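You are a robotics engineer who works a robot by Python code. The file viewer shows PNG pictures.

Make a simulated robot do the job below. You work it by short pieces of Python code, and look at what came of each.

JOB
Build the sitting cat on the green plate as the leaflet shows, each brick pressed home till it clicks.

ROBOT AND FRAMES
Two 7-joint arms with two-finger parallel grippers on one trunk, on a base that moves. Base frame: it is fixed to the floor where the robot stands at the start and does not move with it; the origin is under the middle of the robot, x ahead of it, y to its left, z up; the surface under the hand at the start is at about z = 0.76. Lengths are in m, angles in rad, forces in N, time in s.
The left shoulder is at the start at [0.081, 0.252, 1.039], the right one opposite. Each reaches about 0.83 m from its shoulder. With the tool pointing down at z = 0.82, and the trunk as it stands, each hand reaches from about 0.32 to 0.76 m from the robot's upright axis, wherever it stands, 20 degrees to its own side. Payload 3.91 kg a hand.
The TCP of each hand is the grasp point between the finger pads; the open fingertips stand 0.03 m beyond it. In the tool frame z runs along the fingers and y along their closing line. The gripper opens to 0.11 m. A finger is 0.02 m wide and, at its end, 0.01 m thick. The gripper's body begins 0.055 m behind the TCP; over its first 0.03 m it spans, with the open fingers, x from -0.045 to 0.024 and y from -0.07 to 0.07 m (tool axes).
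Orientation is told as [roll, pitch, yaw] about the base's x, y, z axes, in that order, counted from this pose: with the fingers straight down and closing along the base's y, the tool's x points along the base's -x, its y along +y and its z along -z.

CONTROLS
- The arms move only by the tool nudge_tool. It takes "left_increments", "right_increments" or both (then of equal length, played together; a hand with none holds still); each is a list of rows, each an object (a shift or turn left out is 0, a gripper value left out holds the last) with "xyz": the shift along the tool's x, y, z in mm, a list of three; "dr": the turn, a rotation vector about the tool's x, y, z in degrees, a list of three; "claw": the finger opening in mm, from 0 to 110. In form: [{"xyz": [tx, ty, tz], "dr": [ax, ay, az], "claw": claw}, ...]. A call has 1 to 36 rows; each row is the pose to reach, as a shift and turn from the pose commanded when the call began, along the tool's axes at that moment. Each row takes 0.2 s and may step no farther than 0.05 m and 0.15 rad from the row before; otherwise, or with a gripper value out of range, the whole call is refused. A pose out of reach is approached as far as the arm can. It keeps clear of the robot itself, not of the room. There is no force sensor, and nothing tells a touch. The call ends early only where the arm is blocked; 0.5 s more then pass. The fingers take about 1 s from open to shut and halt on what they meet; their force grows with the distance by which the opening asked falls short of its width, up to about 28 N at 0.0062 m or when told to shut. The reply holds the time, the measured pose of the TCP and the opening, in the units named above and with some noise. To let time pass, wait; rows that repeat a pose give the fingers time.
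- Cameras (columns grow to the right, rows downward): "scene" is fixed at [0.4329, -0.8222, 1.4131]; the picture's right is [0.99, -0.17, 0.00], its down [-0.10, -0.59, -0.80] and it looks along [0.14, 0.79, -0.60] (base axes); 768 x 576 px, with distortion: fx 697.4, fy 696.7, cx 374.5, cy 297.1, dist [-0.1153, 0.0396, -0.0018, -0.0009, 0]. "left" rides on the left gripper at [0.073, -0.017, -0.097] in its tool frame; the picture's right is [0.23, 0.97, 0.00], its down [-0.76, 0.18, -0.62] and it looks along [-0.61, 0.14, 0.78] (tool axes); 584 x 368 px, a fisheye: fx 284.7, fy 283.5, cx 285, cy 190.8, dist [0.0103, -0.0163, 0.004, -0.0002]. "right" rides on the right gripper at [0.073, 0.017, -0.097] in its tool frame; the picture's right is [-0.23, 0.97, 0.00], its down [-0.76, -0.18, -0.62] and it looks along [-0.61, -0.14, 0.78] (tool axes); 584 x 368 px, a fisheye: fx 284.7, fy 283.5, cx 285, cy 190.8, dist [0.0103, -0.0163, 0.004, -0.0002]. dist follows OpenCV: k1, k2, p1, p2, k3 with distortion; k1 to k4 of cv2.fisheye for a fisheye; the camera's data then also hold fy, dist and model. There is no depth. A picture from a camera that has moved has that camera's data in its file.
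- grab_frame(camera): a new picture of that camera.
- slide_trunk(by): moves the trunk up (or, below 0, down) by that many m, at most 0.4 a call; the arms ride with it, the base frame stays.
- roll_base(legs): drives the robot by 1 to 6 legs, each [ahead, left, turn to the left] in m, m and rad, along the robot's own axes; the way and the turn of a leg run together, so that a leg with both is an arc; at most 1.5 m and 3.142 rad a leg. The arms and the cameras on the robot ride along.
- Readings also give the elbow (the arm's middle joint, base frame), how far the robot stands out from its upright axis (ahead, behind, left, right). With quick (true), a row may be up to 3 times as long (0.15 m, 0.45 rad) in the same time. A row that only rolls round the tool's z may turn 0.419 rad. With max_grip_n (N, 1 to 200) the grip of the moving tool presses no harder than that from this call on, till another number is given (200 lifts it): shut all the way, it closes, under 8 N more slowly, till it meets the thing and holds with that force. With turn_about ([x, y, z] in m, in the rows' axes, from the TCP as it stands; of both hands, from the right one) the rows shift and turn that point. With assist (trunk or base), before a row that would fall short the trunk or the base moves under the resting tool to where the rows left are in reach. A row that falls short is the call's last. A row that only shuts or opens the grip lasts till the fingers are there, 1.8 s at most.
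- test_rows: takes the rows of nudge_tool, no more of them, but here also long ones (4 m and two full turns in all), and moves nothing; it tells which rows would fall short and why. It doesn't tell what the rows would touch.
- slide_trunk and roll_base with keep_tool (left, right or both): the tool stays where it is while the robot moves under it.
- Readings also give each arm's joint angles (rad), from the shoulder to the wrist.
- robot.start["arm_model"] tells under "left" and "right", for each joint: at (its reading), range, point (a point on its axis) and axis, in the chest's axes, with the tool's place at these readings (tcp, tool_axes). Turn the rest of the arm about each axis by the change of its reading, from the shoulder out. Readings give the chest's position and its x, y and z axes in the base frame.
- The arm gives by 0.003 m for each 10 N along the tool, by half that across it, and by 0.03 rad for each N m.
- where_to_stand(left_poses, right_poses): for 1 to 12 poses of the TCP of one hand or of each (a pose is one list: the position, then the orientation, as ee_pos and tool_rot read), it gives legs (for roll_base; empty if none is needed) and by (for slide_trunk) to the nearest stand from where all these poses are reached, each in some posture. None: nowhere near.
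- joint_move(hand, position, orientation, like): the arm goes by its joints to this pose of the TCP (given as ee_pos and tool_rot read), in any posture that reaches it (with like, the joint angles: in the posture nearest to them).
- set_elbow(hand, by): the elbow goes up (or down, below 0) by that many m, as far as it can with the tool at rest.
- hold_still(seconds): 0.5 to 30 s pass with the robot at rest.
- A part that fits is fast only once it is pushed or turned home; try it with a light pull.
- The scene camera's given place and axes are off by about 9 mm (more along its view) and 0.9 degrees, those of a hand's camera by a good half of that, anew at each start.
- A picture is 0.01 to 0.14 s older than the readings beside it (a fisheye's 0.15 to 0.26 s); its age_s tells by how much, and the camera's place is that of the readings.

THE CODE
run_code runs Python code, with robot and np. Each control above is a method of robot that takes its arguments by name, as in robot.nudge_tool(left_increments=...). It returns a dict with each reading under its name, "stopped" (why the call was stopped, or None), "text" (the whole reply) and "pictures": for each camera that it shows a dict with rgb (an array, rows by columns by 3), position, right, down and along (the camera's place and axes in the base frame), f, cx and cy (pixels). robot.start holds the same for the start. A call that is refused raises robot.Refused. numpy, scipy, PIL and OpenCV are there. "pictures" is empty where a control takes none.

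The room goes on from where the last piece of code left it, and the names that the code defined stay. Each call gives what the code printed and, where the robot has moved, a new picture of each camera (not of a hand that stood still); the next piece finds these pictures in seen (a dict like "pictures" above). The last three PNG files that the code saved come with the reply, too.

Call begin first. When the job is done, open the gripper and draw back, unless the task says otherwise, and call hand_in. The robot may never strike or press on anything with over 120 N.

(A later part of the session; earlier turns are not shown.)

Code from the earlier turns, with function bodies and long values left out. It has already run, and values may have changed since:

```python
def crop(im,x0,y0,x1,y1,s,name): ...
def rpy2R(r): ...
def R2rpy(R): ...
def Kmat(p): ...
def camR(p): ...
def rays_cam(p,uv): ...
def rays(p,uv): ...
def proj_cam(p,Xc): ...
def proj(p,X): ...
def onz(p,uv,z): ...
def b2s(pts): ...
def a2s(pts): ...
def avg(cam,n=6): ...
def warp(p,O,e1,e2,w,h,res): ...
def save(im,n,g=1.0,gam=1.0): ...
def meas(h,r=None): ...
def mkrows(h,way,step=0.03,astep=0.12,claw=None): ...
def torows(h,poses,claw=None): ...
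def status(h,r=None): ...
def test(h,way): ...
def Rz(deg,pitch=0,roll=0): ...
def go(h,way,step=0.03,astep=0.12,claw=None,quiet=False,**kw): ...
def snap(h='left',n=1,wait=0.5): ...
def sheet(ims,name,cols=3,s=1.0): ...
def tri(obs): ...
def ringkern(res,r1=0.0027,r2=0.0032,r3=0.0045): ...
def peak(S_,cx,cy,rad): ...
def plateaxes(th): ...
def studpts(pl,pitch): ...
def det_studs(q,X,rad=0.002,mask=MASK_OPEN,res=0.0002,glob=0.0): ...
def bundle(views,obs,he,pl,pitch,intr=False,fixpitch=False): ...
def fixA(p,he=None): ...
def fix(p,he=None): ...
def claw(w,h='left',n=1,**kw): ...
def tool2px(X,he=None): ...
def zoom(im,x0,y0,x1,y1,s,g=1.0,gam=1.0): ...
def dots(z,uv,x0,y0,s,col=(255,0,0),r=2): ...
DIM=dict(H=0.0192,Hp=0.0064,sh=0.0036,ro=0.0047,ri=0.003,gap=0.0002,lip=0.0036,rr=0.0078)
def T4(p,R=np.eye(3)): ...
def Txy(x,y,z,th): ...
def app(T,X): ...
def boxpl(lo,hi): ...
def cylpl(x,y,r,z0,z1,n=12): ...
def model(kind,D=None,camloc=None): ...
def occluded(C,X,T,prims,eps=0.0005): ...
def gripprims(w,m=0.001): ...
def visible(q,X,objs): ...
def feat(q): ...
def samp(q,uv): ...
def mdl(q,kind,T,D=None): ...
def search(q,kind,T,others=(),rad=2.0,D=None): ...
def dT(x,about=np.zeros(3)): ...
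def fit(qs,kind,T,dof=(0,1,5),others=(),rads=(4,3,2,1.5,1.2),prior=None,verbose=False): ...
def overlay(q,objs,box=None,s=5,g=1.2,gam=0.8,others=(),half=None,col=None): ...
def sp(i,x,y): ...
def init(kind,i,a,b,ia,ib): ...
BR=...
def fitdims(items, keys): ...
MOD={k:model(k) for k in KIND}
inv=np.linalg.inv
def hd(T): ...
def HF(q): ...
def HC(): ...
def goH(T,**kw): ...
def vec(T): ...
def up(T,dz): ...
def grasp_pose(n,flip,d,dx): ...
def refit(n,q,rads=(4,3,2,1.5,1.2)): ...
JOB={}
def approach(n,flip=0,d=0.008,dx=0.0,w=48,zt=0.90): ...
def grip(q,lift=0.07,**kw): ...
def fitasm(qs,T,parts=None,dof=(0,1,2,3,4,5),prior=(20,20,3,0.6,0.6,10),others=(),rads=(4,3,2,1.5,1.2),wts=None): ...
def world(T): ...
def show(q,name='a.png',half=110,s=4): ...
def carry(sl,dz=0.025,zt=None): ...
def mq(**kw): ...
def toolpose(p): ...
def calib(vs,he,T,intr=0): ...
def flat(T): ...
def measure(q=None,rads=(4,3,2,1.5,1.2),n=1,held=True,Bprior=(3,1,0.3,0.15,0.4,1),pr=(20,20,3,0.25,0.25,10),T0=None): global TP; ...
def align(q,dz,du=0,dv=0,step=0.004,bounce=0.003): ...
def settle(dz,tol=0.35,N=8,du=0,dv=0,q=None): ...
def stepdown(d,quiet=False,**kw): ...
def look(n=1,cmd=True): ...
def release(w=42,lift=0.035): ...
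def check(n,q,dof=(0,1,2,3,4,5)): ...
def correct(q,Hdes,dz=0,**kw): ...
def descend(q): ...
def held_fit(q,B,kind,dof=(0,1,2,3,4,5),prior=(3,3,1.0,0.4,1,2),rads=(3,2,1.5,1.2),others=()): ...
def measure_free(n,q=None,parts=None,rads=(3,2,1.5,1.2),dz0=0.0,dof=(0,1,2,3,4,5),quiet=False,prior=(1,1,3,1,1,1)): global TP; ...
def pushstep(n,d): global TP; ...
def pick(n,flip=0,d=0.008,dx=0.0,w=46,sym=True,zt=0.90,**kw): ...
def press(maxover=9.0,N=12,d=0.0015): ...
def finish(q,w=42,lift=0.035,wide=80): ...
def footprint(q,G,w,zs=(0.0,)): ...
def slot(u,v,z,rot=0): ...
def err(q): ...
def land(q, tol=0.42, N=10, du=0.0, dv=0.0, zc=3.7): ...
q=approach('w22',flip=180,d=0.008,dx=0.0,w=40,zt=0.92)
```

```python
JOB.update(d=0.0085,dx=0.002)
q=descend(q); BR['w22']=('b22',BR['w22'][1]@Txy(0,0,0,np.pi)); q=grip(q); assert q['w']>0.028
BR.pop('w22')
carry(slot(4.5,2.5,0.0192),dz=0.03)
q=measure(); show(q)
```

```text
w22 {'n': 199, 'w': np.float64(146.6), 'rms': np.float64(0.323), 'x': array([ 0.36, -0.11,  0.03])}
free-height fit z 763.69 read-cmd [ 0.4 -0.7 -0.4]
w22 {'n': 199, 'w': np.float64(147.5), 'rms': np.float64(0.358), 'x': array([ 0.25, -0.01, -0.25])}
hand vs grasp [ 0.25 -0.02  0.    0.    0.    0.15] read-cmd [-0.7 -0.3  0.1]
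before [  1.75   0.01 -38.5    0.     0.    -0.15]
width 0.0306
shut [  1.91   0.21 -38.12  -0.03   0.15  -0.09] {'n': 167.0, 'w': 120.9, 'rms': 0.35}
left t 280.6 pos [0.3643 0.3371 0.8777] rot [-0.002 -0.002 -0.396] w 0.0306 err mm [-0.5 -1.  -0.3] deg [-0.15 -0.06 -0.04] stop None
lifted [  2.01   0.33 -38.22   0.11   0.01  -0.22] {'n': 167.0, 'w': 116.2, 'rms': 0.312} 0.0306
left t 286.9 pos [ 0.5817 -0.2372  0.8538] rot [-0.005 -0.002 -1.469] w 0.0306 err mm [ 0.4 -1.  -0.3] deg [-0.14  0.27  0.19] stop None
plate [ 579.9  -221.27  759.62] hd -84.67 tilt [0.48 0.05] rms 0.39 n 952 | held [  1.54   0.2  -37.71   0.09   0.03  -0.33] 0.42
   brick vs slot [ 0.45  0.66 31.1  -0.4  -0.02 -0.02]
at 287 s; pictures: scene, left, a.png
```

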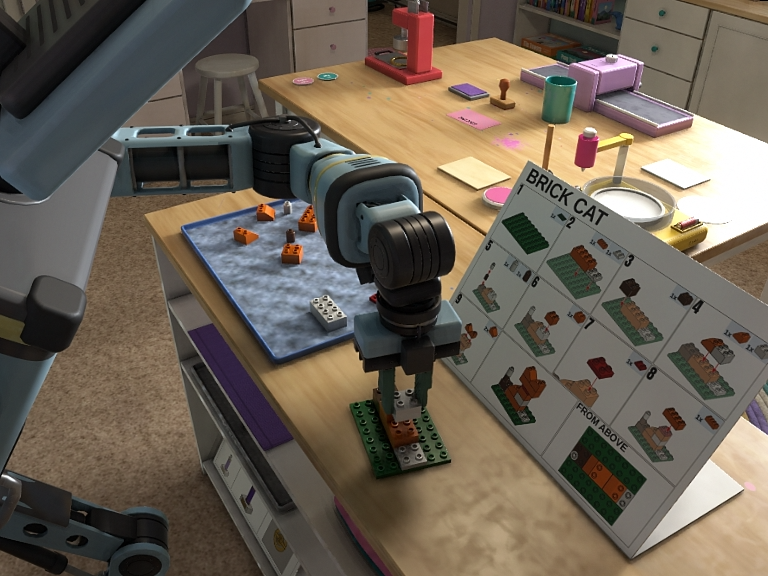

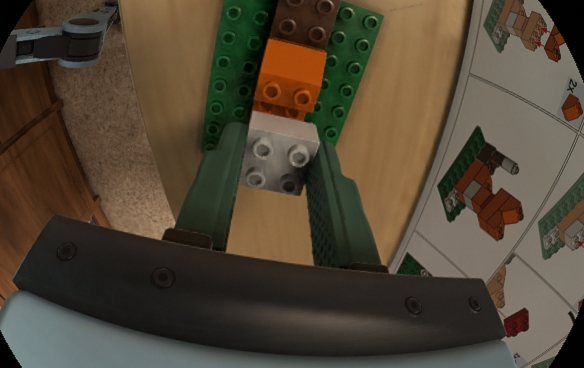

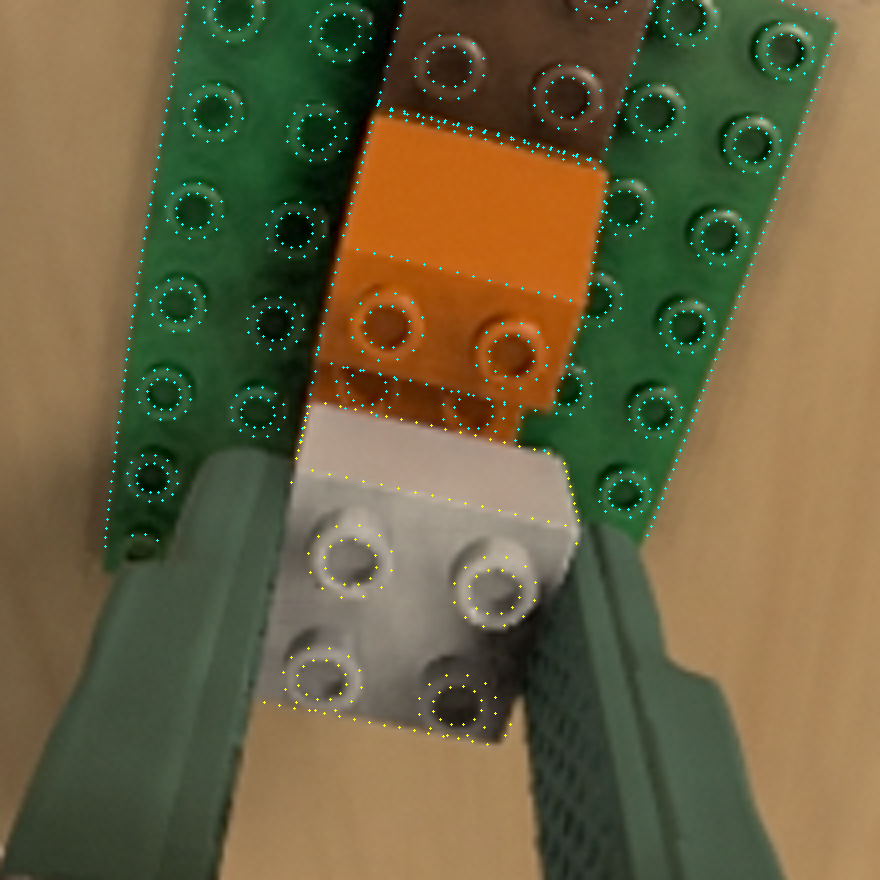

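```python
JOB['B']=Txy(0.0018,0.00025,-0.0381,np.radians(-0.2))
q=mq(); align(q,0.024,du=0.0018); q=mq(); print(vec(q['e']))
align(q,0.007,du=0.0018,step=0.003); q=mq(); print(vec(q['e']))
q=land(q,du=0.2)
q=press(maxover=8.0)
```

```text
[ 1.76  0.12 23.65 -0.53 -0.02 -0.16]
[ 1.1  -0.38  6.71 -0.69 -0.02 -0.18]
  land [ 1.1  -0.38  6.71] -0.18 over 0.1
  land [ 0.06 -0.04  4.07] -0.29 over -0.1
cmd z 825.6 meas-cmd [ 0.6 -1.8  1.6] | brick vs slot [-0.04 -0.22  3.44 -0.58  0.04  0.01] | held [  1.5  -37.59   0.04] | plate [ 580.49 -222.05  760.47] -84.35 w 0.0306
cmd z 824.1 meas-cmd [ 0.6 -1.8  2.9] | brick vs slot [-0.03 -0.22  3.13 -0.53 -0.01  0.06] | held [  1.54 -37.66   0.03] | plate [ 580.47 -222.05  760.52] -84.36 w 0.0306
cmd z 822.6 meas-cmd [ 0.6 -1.8  4.2] | brick vs slot [-0.1  -0.22  3.03 -0.49 -0.05  0.07] | held [  1.48 -37.56   0.03] | plate [ 580.45 -222.05  760.54] -84.36 w 0.0306
cmd z 821.1 meas-cmd [0.2 1.3 5.1] | brick vs slot [-0.11 -0.25  2.79 -0.41 -0.1   0.02] | held [  1.47 -37.55   0.03] | plate [ 580.41 -222.03  760.19] -84.33 w 0.0306
cmd z 819.6 meas-cmd [-1.6 -1.2  3.3] | brick vs slot [-0.17 -0.26  0.69 -0.45 -0.13 -0.14] | held [  1.37 -37.32   0.01] | plate [ 580.39 -221.99  759.24] -84.33 w 0.0306
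cmd z 818.1 meas-cmd [-1.6 -1.2  4.3] | brick vs slot [-0.1  -0.21  0.1  -0.41 -0.25 -0.02] | held [  1.46 -37.49   0.03] | plate [ 580.36 -221.96  759.19] -84.32 w 0.0306
cmd z 816.6 meas-cmd [-1.7 -1.3  5.8] | brick vs slot [-0.23 -0.23  0.24 -0.29 -0.19 -0.02] | held [  1.34 -37.26   0.01] | plate [ 580.3  -221.99  759.26] -84.33 w 0.0306
cmd z 815.1 meas-cmd [-1.7 -1.3  7.3] | brick vs slot [-0.17 -0.22  0.17 -0.28 -0.15  0.02] | held [  1.37 -37.32   0.01] | plate [ 580.29 -222.    759.26] -84.33 w 0.0306
cmd z 813.6 meas-cmd [-0.2 -0.6  9.6] | brick vs slot [-0.12 -0.22  0.08 -0.29 -0.08 -0.02] | held [  1.41 -37.38   0.02] | plate [ 580.29 -222.02  760.06] -84.32 w 0.0306
at 301 s; pictures: scene, left
```

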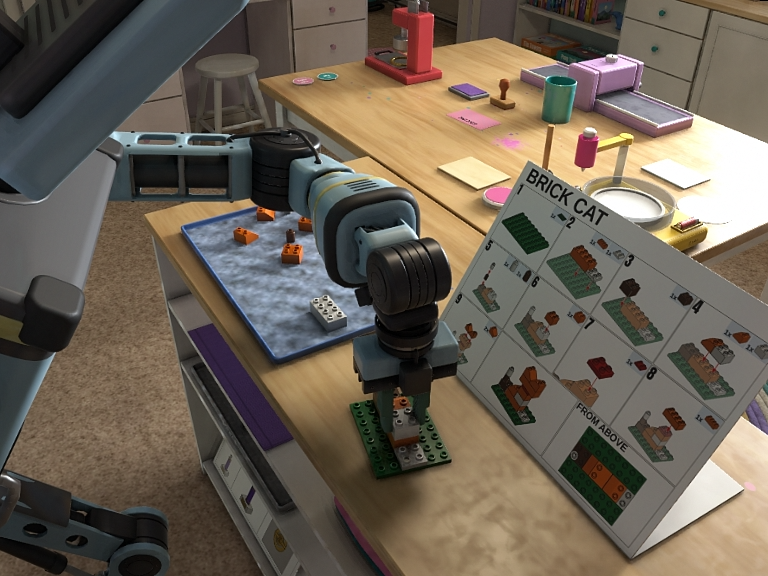

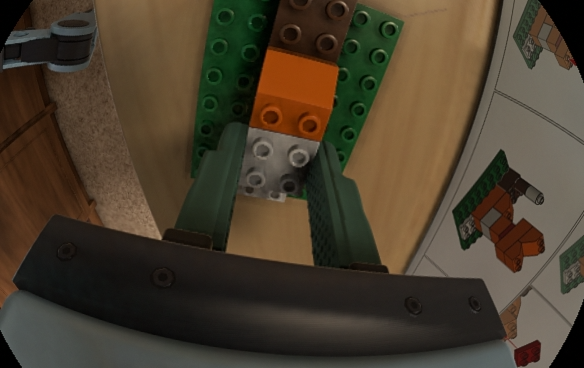

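```python
q=finish(q); show(q,'c.png')
q=approach('rb',flip=-85,d=0.0075,dx=0.0,w=28,zt=0.92)
q=descend(q)
save(overlay(q,[BR['rb']],half=50,s=8),'a.png')
```

```text
w22 vs slot [-0.99 -0.34  1.12 -0.42  0.85  0.32] 0.307 192 plate [ 580.9  -221.37  759.43] -84.37 0.41 hand [-1.19 -0.74 72.32] read-cmd z 0.5
left t 310.0 pos [0.4881 0.2663 0.8285] rot [ 0.     0.001 -1.487] w 0.0282 err mm [ 1.  -2.2 -0.5] deg [ 0.06  0.   -0.2 ] stop None
rb {'n': 92, 'w': np.float64(69.2), 'rms': np.float64(0.515), 'x': array([0.01, 2.18])}
hand vs grasp [ 2.17 -0.2  28.    0.    0.    0.  ]
rb {'n': 92, 'w': np.float64(68.6), 'rms': np.float64(0.426), 'x': array([ 0.26, -0.4 ])}
free-height fit z 762.53 read-cmd [-0.3 -1.5  0.1]
rb {'n': 92, 'w': np.float64(68.6), 'rms': np.float64(0.454), 'x': array([ 0.4 , -0.51])}
hand vs grasp [-0.54 -0.35  0.    0.    0.    0.  ] read-cmd [-0.2  0.5  1. ]
at 313 s; pictures: scene, left, c.png, a.png
```

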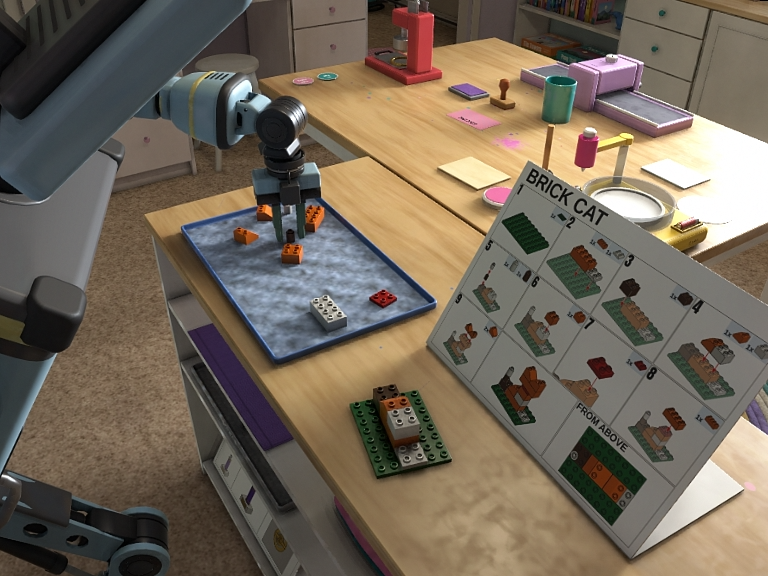

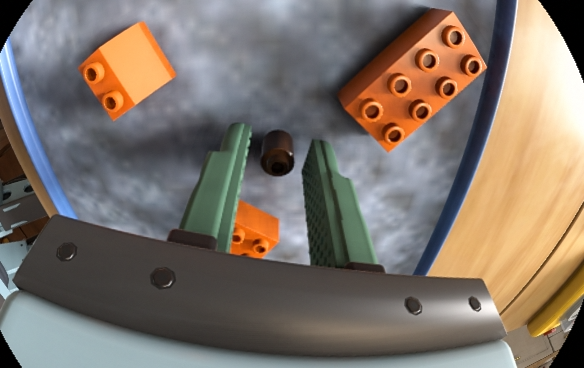

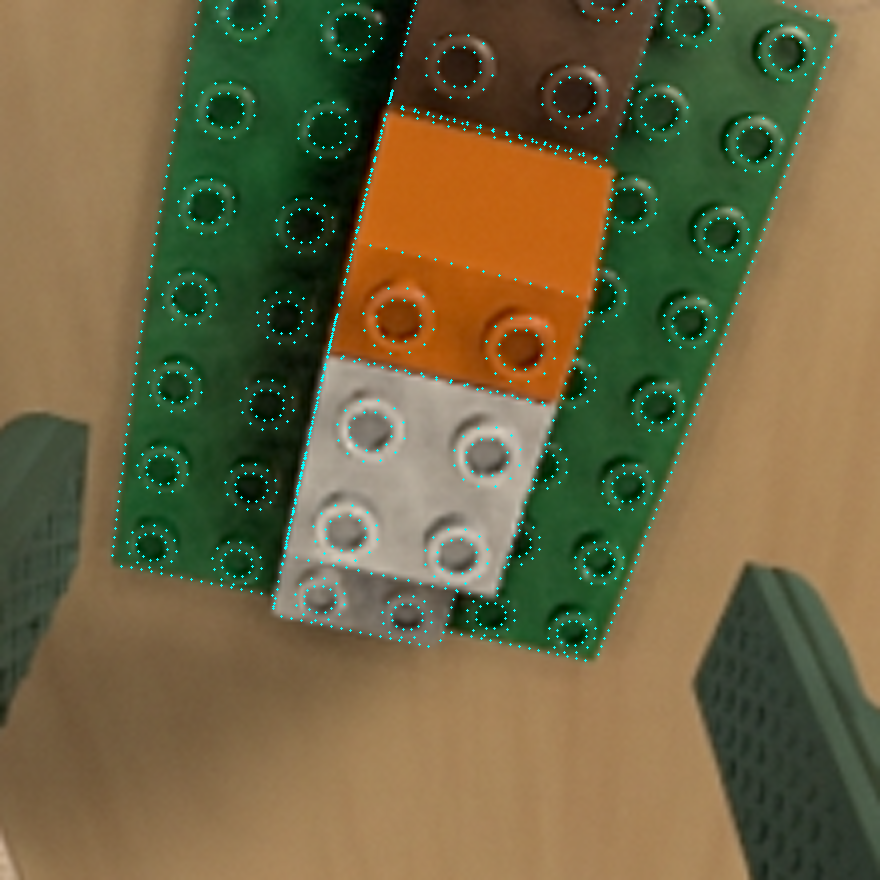

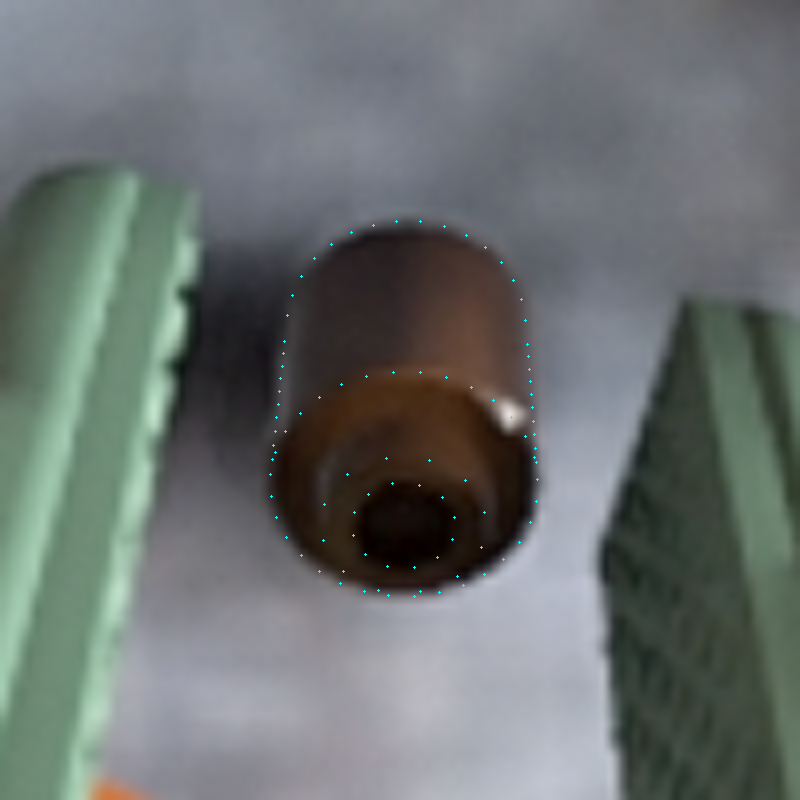

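```python
claw(19)
BR['rb']=('round',BR['rb'][1]@Txy(0,0,0,np.radians(-85)))
q=grip(q); assert q['w']>0.011
BR.pop('rb'); save(overlay(q,[('round',HF(q)@JOB['B'])],half=50,s=8),'b.png')
carry(slot(0,2,0.0192),dz=0.025)
q=measure(); show(q)
```

```text
before [  0.54   0.35 -37.5    0.     0.     0.  ]
width 0.0143
shut [  1.21   0.38 -38.73   0.07   0.12  -0.  ] {'n': 55.0, 'w': 33.0, 'rms': 0.448}
left t 317.1 pos [0.4885 0.2714 0.8776] rot [ 0.     0.001 -1.487] w 0.0143 err mm [1.1 1.2 0.6] deg [ 0.06  0.   -0.2 ] stop None
lifted [  1.43   0.5  -39.14   0.12   0.38   0.  ] {'n': 53.0, 'w': 29.8, 'rms': 0.352} 0.0143
left t 322.3 pos [ 0.5674 -0.166   0.8508] rot [-0.002 -0.005 -1.48 ] w 0.0143 err mm [ 0.6 -0.9  0.8] deg [-0.3   0.09 -0.43] stop None
plate [ 580.83 -220.96  758.06] hd -83.99 tilt [0.38 0.15] rms 0.39 n 573 | held [  1.     0.45 -38.53   0.12   0.39   0.  ] 0.41
   brick vs slot [-0.19  0.72 27.65 -0.26  0.25 -0.38]
at 323 s; pictures: scene, left, b.png, a.png
```

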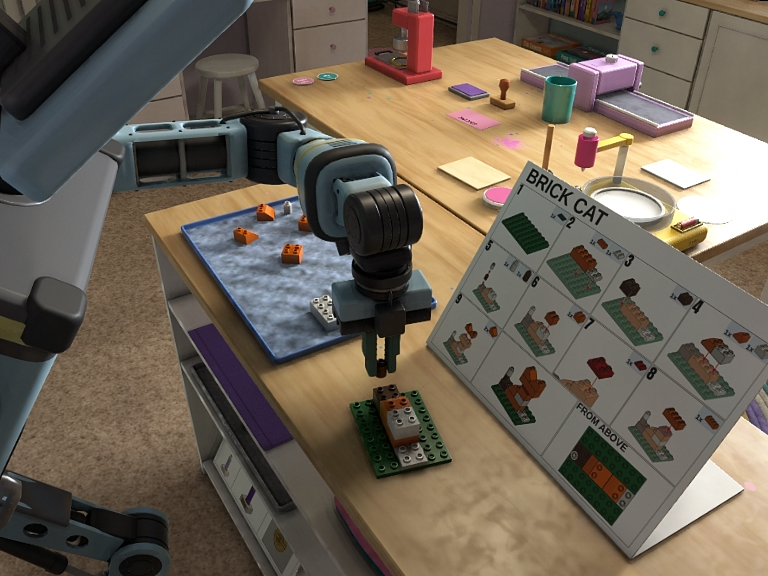

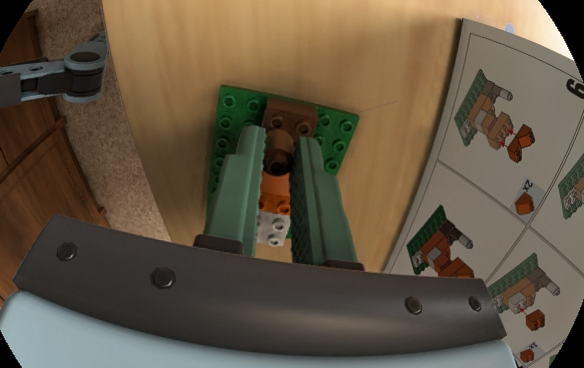

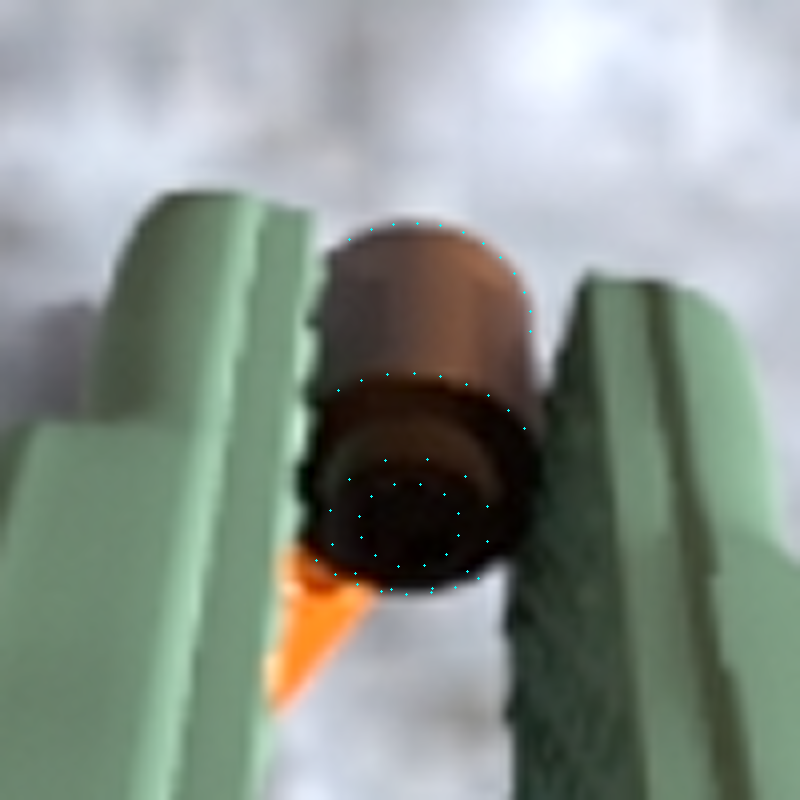

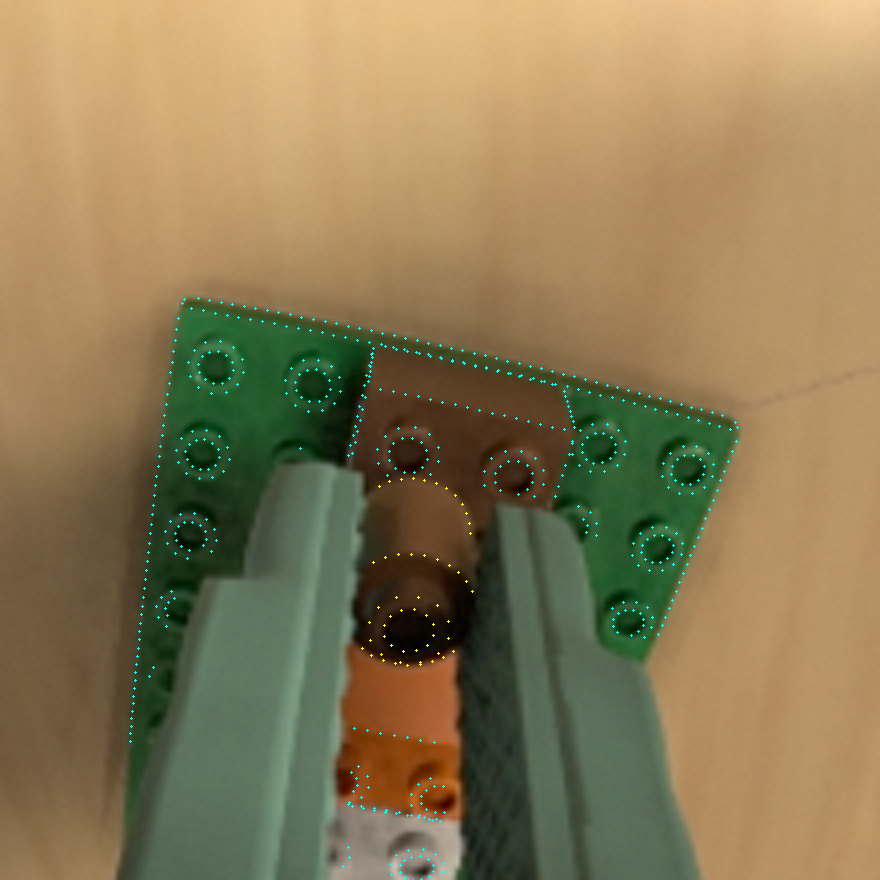

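```python
DIM['rr']=0.0077; MOD['round']=model('round')
JOB['B']=Txy(0.0009,0.0004,-0.0383,0)
measure.__defaults__=(None,(4,3,2,1.5,1.2),1,True,(1,0.3,0.1,0.1,0.15,1),(20,20,3,0.2,0.2,10),None)
q=mq(); align(q,0.008,step=0.004); q=mq(); print(vec(q['e']),vec(q['B']))
q=land(q)
q=press(maxover=0.9,N=3,d=0.001); show(q)
```

```text
[-0.5  -0.23  6.61 -0.06 -0.01  0.46] [  0.85   0.24 -38.31   0.     0.02  -0.  ]
  land [-0.5  -0.23  6.61] 0 over -0.4
  land [-0.21 -0.1   3.07] 0 over 0.0
cmd z 826.0 meas-cmd [-0.2 -0.9  0. ] | brick vs slot [ 0.38 -0.13  2.38 -0.11 -0.01  0.45] | held [  1.01 -38.29   0.02] | plate [ 580.65 -221.36  759.6 ] -84.42 w 0.0143
cmd z 825.0 meas-cmd [-0.2 -0.9  0.7] | brick vs slot [ 0.34 -0.11  2.07 -0.15 -0.03  0.46] | held [  0.97 -38.3    0.02] | plate [ 580.63 -221.35  758.89] -84.42 w 0.0143
cmd z 824.0 meas-cmd [ 0.1 -1.1  0.9] | brick vs slot [ 0.37 -0.13  1.42 -0.01 -0.05  0.5 ] | held [  1.   -38.29   0.02] | plate [ 580.6  -221.35  758.5 ] -84.46 w 0.0143
at 330 s; pictures: scene, left, a.png
```

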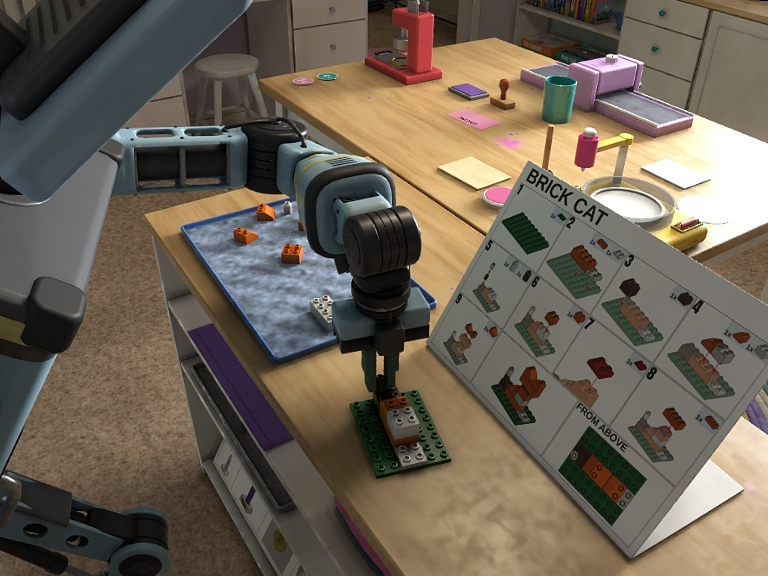

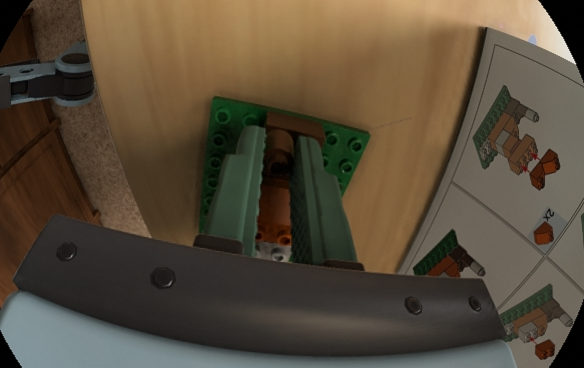

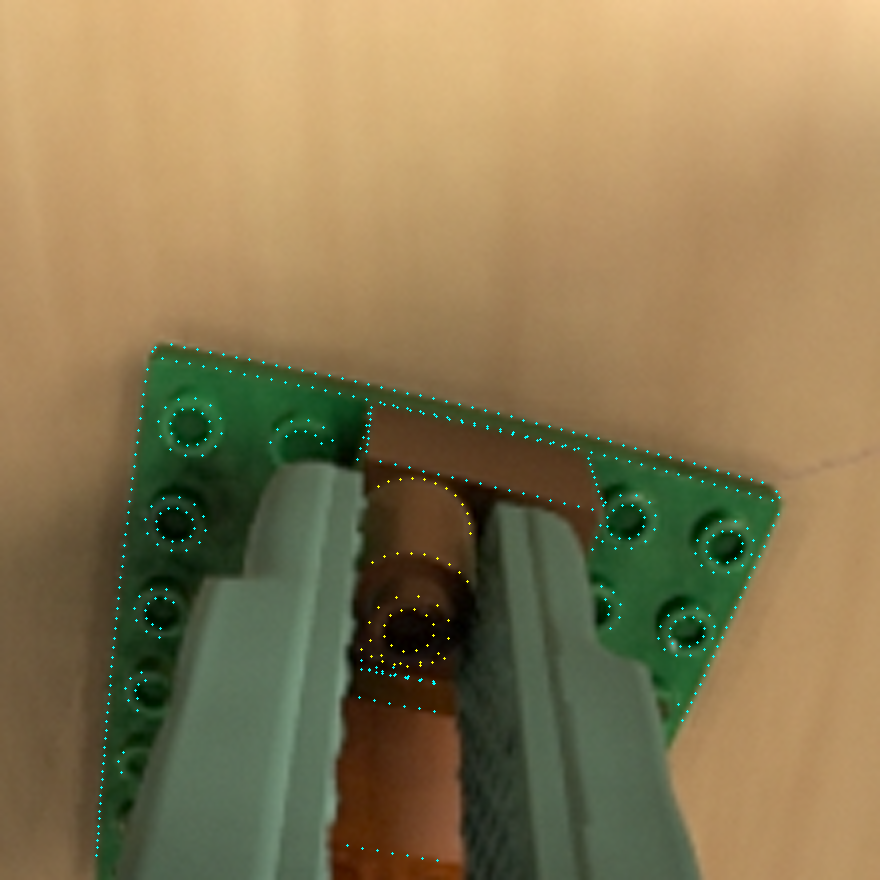

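```python
q=press(maxover=5.0,N=8,d=0.0012)
```

```text
cmd z 822.8 meas-cmd [-0.7 -0.4  1.6] | brick vs slot [ 0.4  -0.12  0.71 -0.01 -0.    0.45] | held [  0.97 -38.29   0.01] | plate [ 580.63 -221.31  759.68] -84.42 w 0.0143
cmd z 821.6 meas-cmd [ 0.1 -0.4  1.2] | brick vs slot [ 0.57 -0.07 -0.45 -0.    0.04  0.44] | held [  1.14 -38.29   0.01] | plate [ 580.63 -221.32  758.07] -84.40 w 0.0143
cmd z 820.4 meas-cmd [-1.  -0.7  1.7] | brick vs slot [ 0.65 -0.1  -1.15  0.03  0.03  0.49] | held [  1.21 -38.3    0.  ] | plate [ 580.6  -221.33  759.28] -84.46 w 0.0143
cmd z 819.2 meas-cmd [-1.  -0.8  2.9] | brick vs slot [ 0.62 -0.09 -1.13 -0.    0.02  0.46] | held [  1.19 -38.3    0.  ] | plate [ 580.62 -221.32  759.25] -84.43 w 0.0143
cmd z 818.0 meas-cmd [-1.  -0.8  4.1] | brick vs slot [ 0.69 -0.19 -1.18  0.06  0.01  0.5 ] | held [  1.24 -38.3    0.  ] | plate [ 580.58 -221.3   759.29] -84.47 w 0.0143
cmd z 816.8 meas-cmd [-1.  -0.8  5.3] | brick vs slot [ 0.65 -0.17 -1.17  0.02  0.03  0.47] | held [  1.19 -38.3    0.  ] | plate [ 580.6  -221.31  759.29] -84.44 w 0.0143
at 335 s; pictures: scene
```

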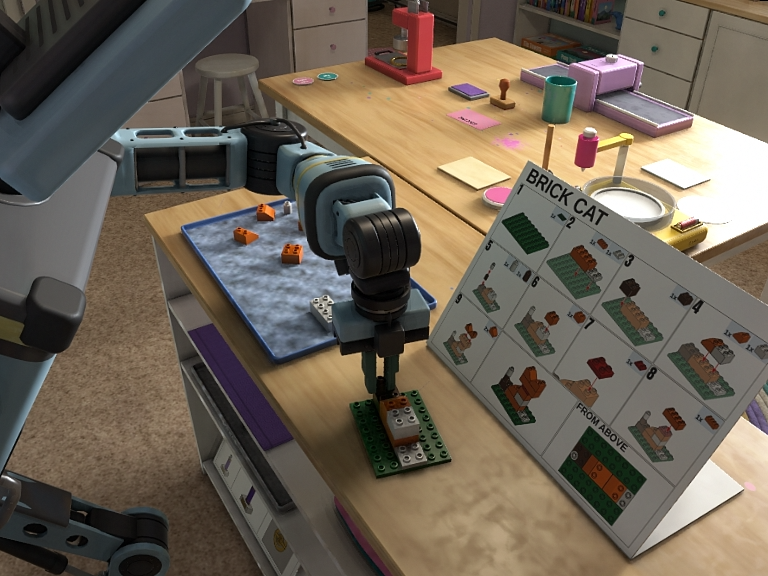

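```python
q=finish(q,w=26,wide=70); show(q,'c.png')
q=approach('rw',flip=10,d=0.006,dx=0.0,w=26,zt=0.92)
save(footprint(q,grasp_pose('rw',10,0.006,0.0),0.026,(0,0.004)),'b.png')
```

```text
rb vs slot [-0.86 -0.25  1.91  0.52 -0.12 -0.  ] 0.404 93 plate [ 580.42 -221.83  759.  ] -84.52 0.426 hand [-0.88 -0.41 71.7 ] read-cmd z 0.1
left t 344.2 pos [0.4921 0.3741 0.8269] rot [ 0.002 -0.003  0.175] w 0.0259 err mm [ 1.2 -1.2 -0.6] deg [ 0.14 -0.15  0.03] stop None
rw {'n': 93, 'w': np.float64(72.8), 'rms': np.float64(0.361), 'x': array([0.08, 2.24])}
hand vs grasp [-0.47 -2.19 28.    0.    0.   -0.  ]
at 345 s; pictures: scene, left, c.png, b.png
```

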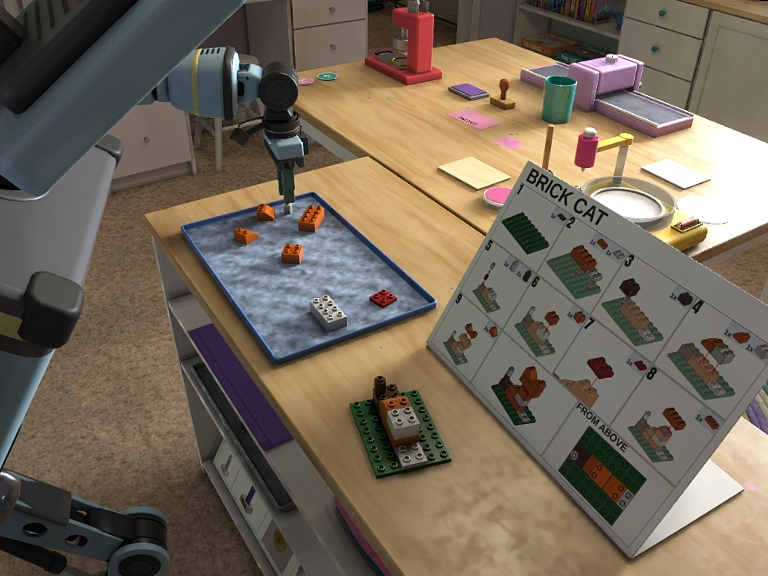

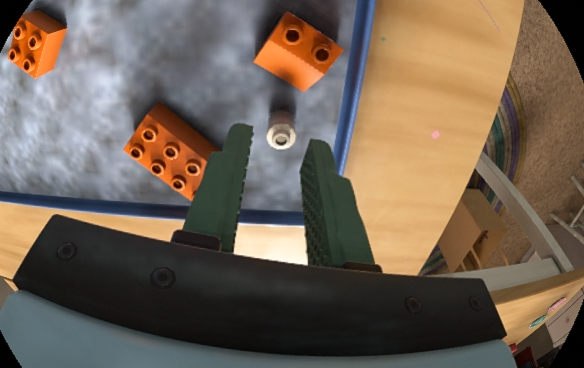

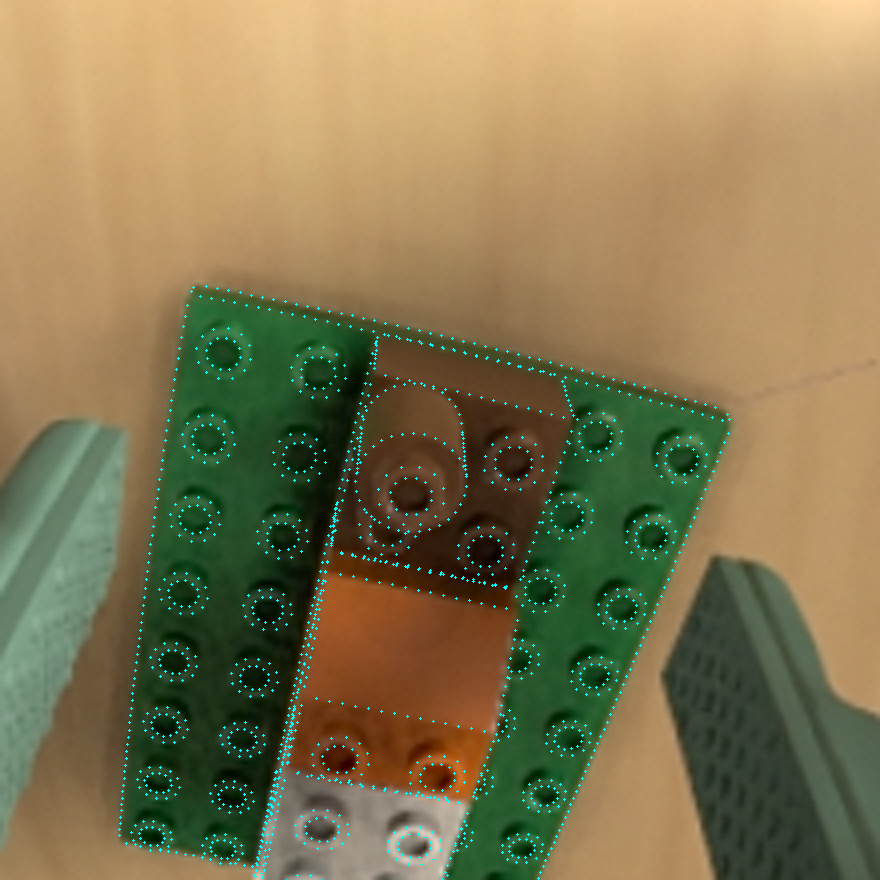

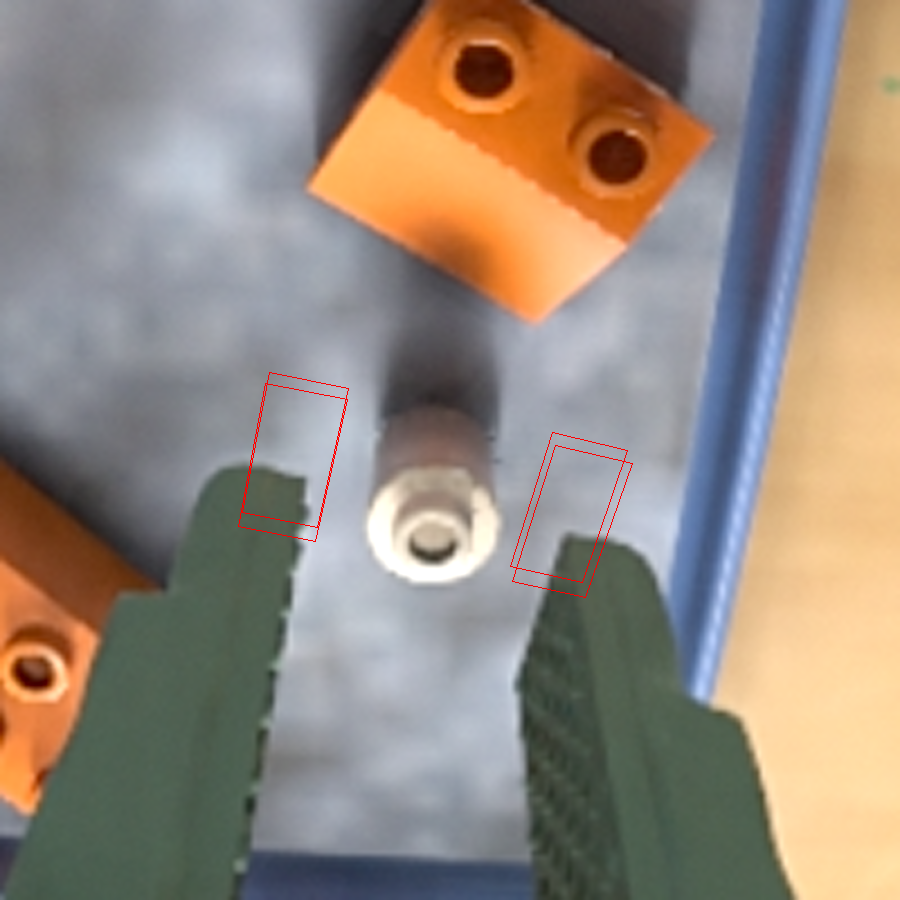

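```python
q=descend(q); claw(19)
BR['rw']=('round',BR['rw'][1]@Txy(0,0,0,np.radians(10)))
q=grip(q); assert q['w']>0.011
BR.pop('rw'); save(overlay(q,[('round',HF(q)@JOB['B'])],half=50,s=8),'b.png')
B0=JOB['B0'].copy(); 
JOB['B']=Txy(B0[0,3],0.0003,B0[2,3],0)
carry(slot(0,2,2*0.0192),dz=0.02)
q=measure(); show(q)
```

```text
rw {'n': 93, 'w': np.float64(72.7), 'rms': np.float64(0.413), 'x': array([0.57, 0.44])}
free-height fit z 762.2 read-cmd [ 0.1 -1.2 -0.4]
rw {'n': 93, 'w': np.float64(71.0), 'rms': np.float64(0.427), 'x': array([ 0.23, -0.32])}
hand vs grasp [-0.17  0.35  0.    0.    0.   -0.  ] read-cmd [-0.8 -1.9  1. ]
before [  0.17  -0.35 -36.     0.     0.    -0.  ]
width 0.0145
shut [ -0.23   0.23 -36.05  -0.02   1.2   -0.  ] {'n': 54.0, 'w': 39.7, 'rms': 0.361}
left t 351.3 pos [0.4911 0.3759 0.8755] rot [ 0.002 -0.005  0.175] w 0.0145 err mm [-0.4 -2.1  0. ] deg [ 0.16 -0.26  0.03] stop None
lifted [ -0.29   0.17 -35.79   0.01   0.63  -0.  ] {'n': 54.0, 'w': 39.1, 'rms': 0.399} 0.0145
left t 357.0 pos [ 0.5662 -0.168   0.862 ] rot [ 0.001  0.002 -1.477] w 0.0145 err mm [-0.6 -1.3  0.9] deg [ 0.12 -0.05 -0.1 ] stop None
plate [ 581.06 -221.33  758.94] hd -84.13 tilt [0.03 0.01] rms 0.40 n 695 | held [ -0.43   0.39 -36.    -0.     0.01  -0.  ] 0.59
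   brick vs slot [-0.23 -0.17 21.25 -0.03 -0.   -0.39]
at 357 s; pictures: scene, left, b.png, a.png
```

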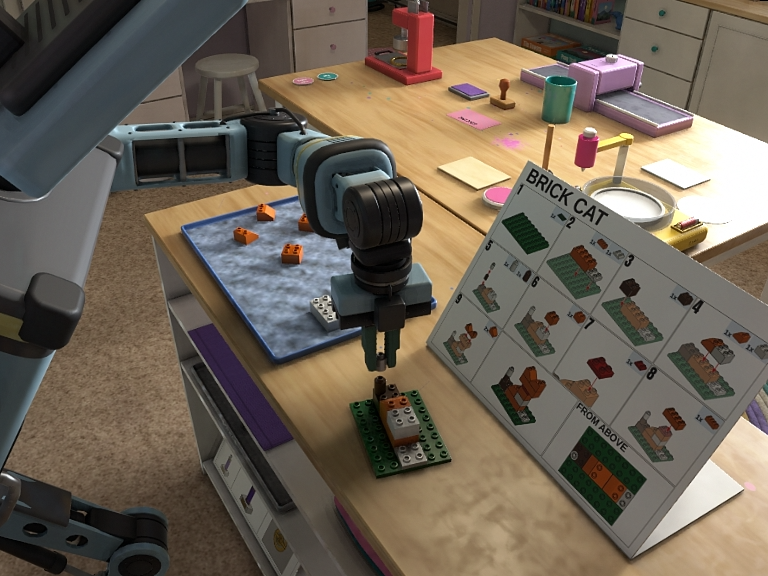

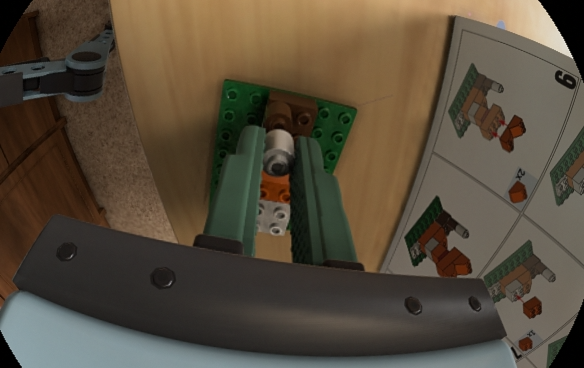

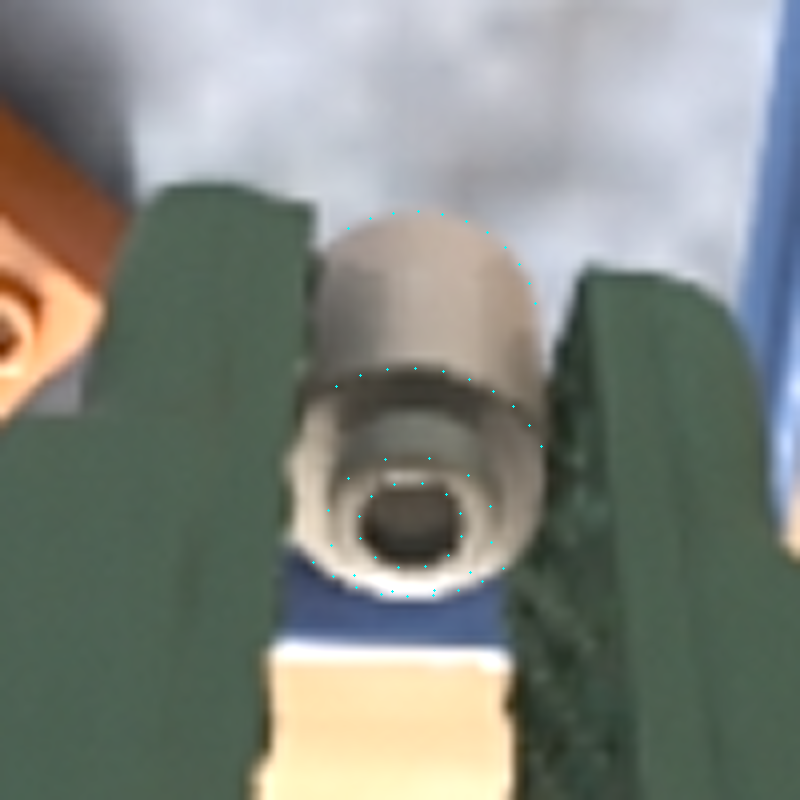

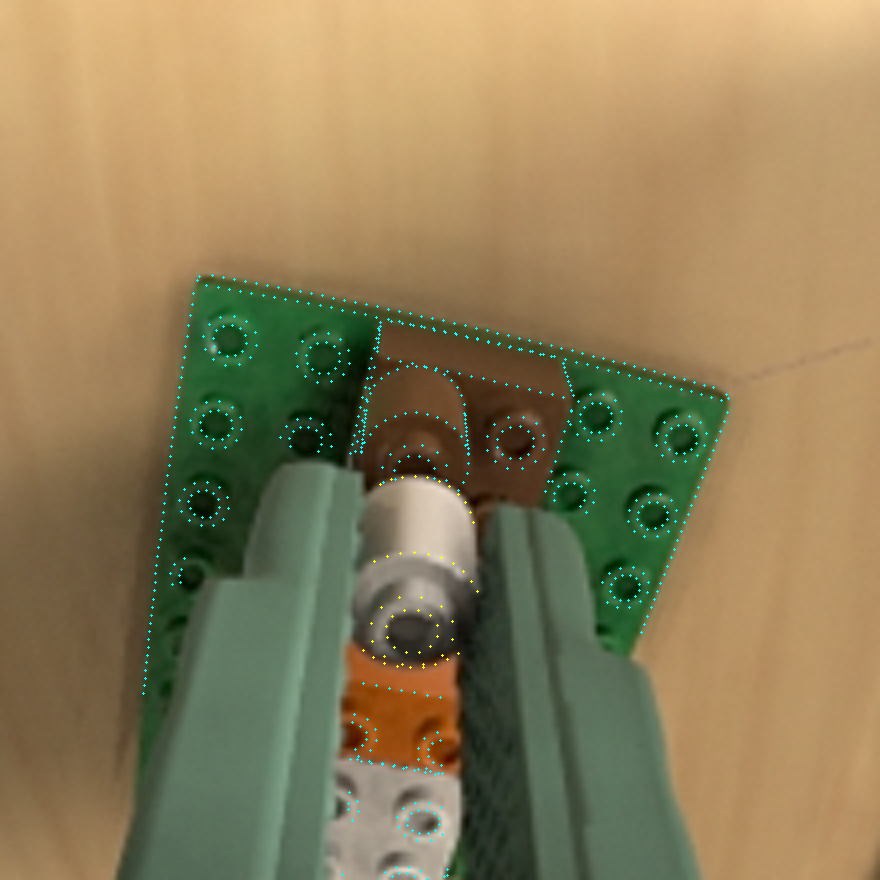

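```python
JOB['B']=Txy(-0.0003,0.0003,-0.0359,0)
q=mq(); align(q,0.008,step=0.004); q=mq(); print(vec(q['e']),vec(q['B']))
q=land(q,tol=0.4,zc=4.0)
q=press(maxover=2.2,N=6,d=0.0011); show(q)
```

```text
[-0.31 -0.13  7.93 -0.04 -0.02  0.11] [ -0.55   0.41 -35.9   -0.     0.01   0.  ]
  land [-0.31 -0.13  7.93] 0 over 0.9
  land [0.09 0.93 4.19] 0 over 1.2
  land [-0.36 -0.11  3.49] 0 over 0.2
cmd z 842.1 meas-cmd [-0.3 -1.   0.9] | brick vs slot [-0.29 -0.11  3.04  0.02  0.01  0.09] | held [ -0.49 -35.9    0.  ] | plate [ 580.76 -221.98  758.26] -84.22 w 0.0145
cmd z 841.0 meas-cmd [-0.1 -0.8  2.2] | brick vs slot [-0.3  -0.09  2.57  0.02  0.02  0.1 ] | held [ -0.49 -35.9    0.  ] | plate [ 580.74 -222.    759.85] -84.22 w 0.0145
at 364 s; pictures: scene, left, a.png
```

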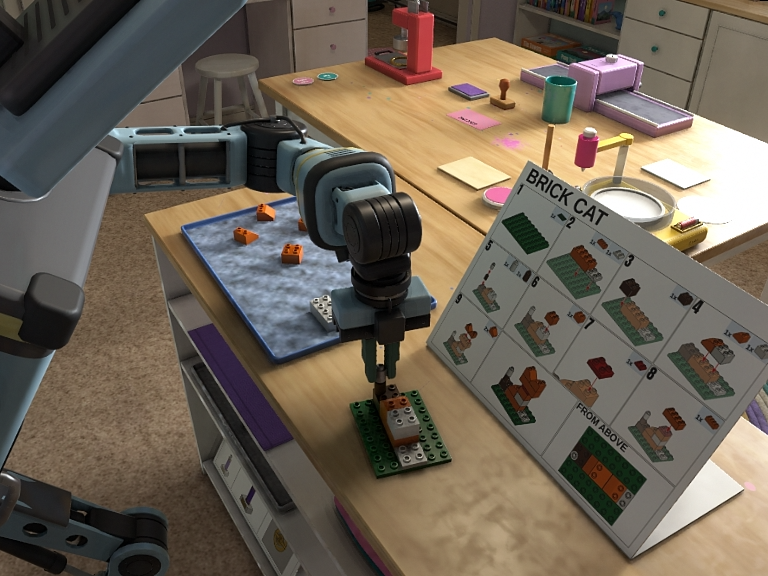

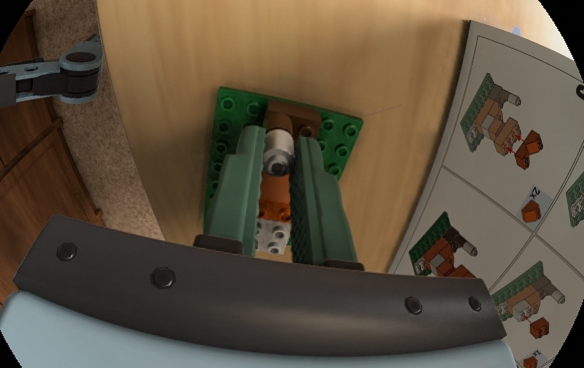

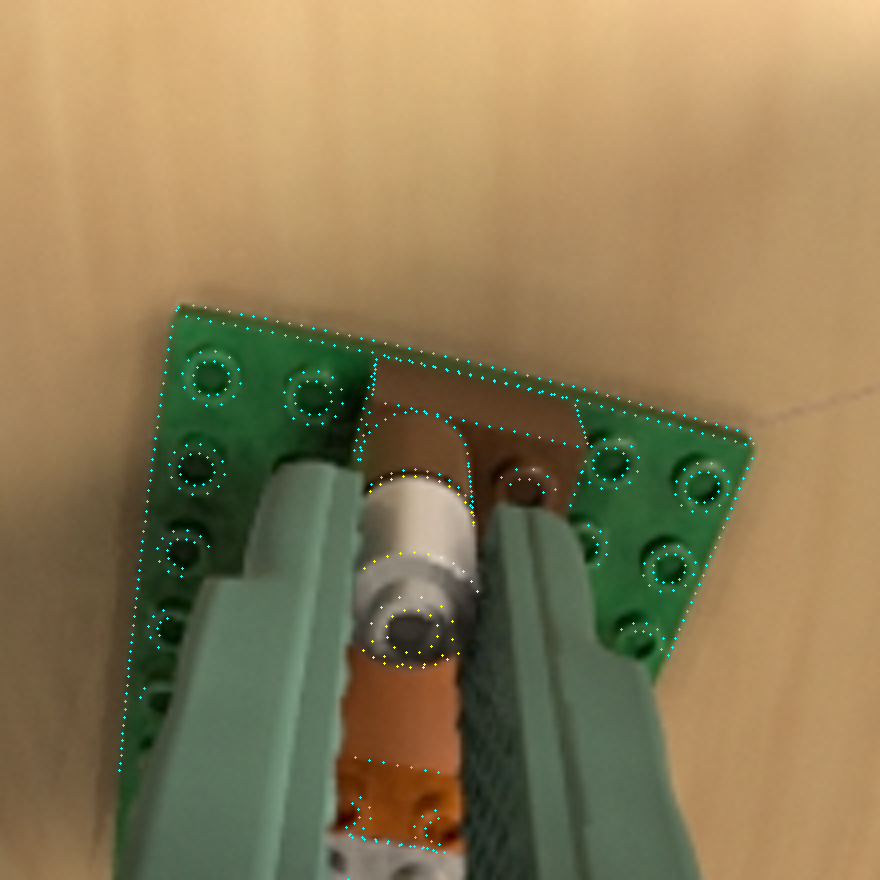

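```python
q=press(maxover=5.0,N=7,d=0.0012)
```

```text
cmd z 839.8 meas-cmd [-1.  -0.4  1.3] | brick vs slot [-0.46  0.06  0.67  0.01 -0.04  0.05] | held [ -0.58 -35.91  -0.02] | plate [ 580.73 -222.03  758.27] -84.18 w 0.0145
cmd z 838.6 meas-cmd [-1.  -0.4  2.1] | brick vs slot [-0.3   0.02  0.43 -0.01  0.07  0.07] | held [ -0.48 -35.9   -0.  ] | plate [ 580.73 -222.06  759.53] -84.20 w 0.0145
cmd z 837.4 meas-cmd [-0.2  0.1  2.8] | brick vs slot [-0.23 -0.03  0.1  -0.    0.12  0.05] | held [ -0.47 -35.9   -0.  ] | plate [ 580.74 -222.03  759.42] -84.17 w 0.0145
cmd z 836.2 meas-cmd [-0.2  0.1  4. ] | brick vs slot [-0.3   0.08  0.06  0.02  0.15  0.05] | held [ -0.58 -35.91  -0.01] | plate [ 580.73 -222.02  759.48] -84.17 w 0.0145
cmd z 835.0 meas-cmd [-0.2  0.1  5.2] | brick vs slot [-0.16 -0.05  0.06  0.04  0.17  0.04] | held [ -0.43 -35.9    0.  ] | plate [ 580.73 -222.03  759.49] -84.17 w 0.0145
at 369 s; pictures: scene
```

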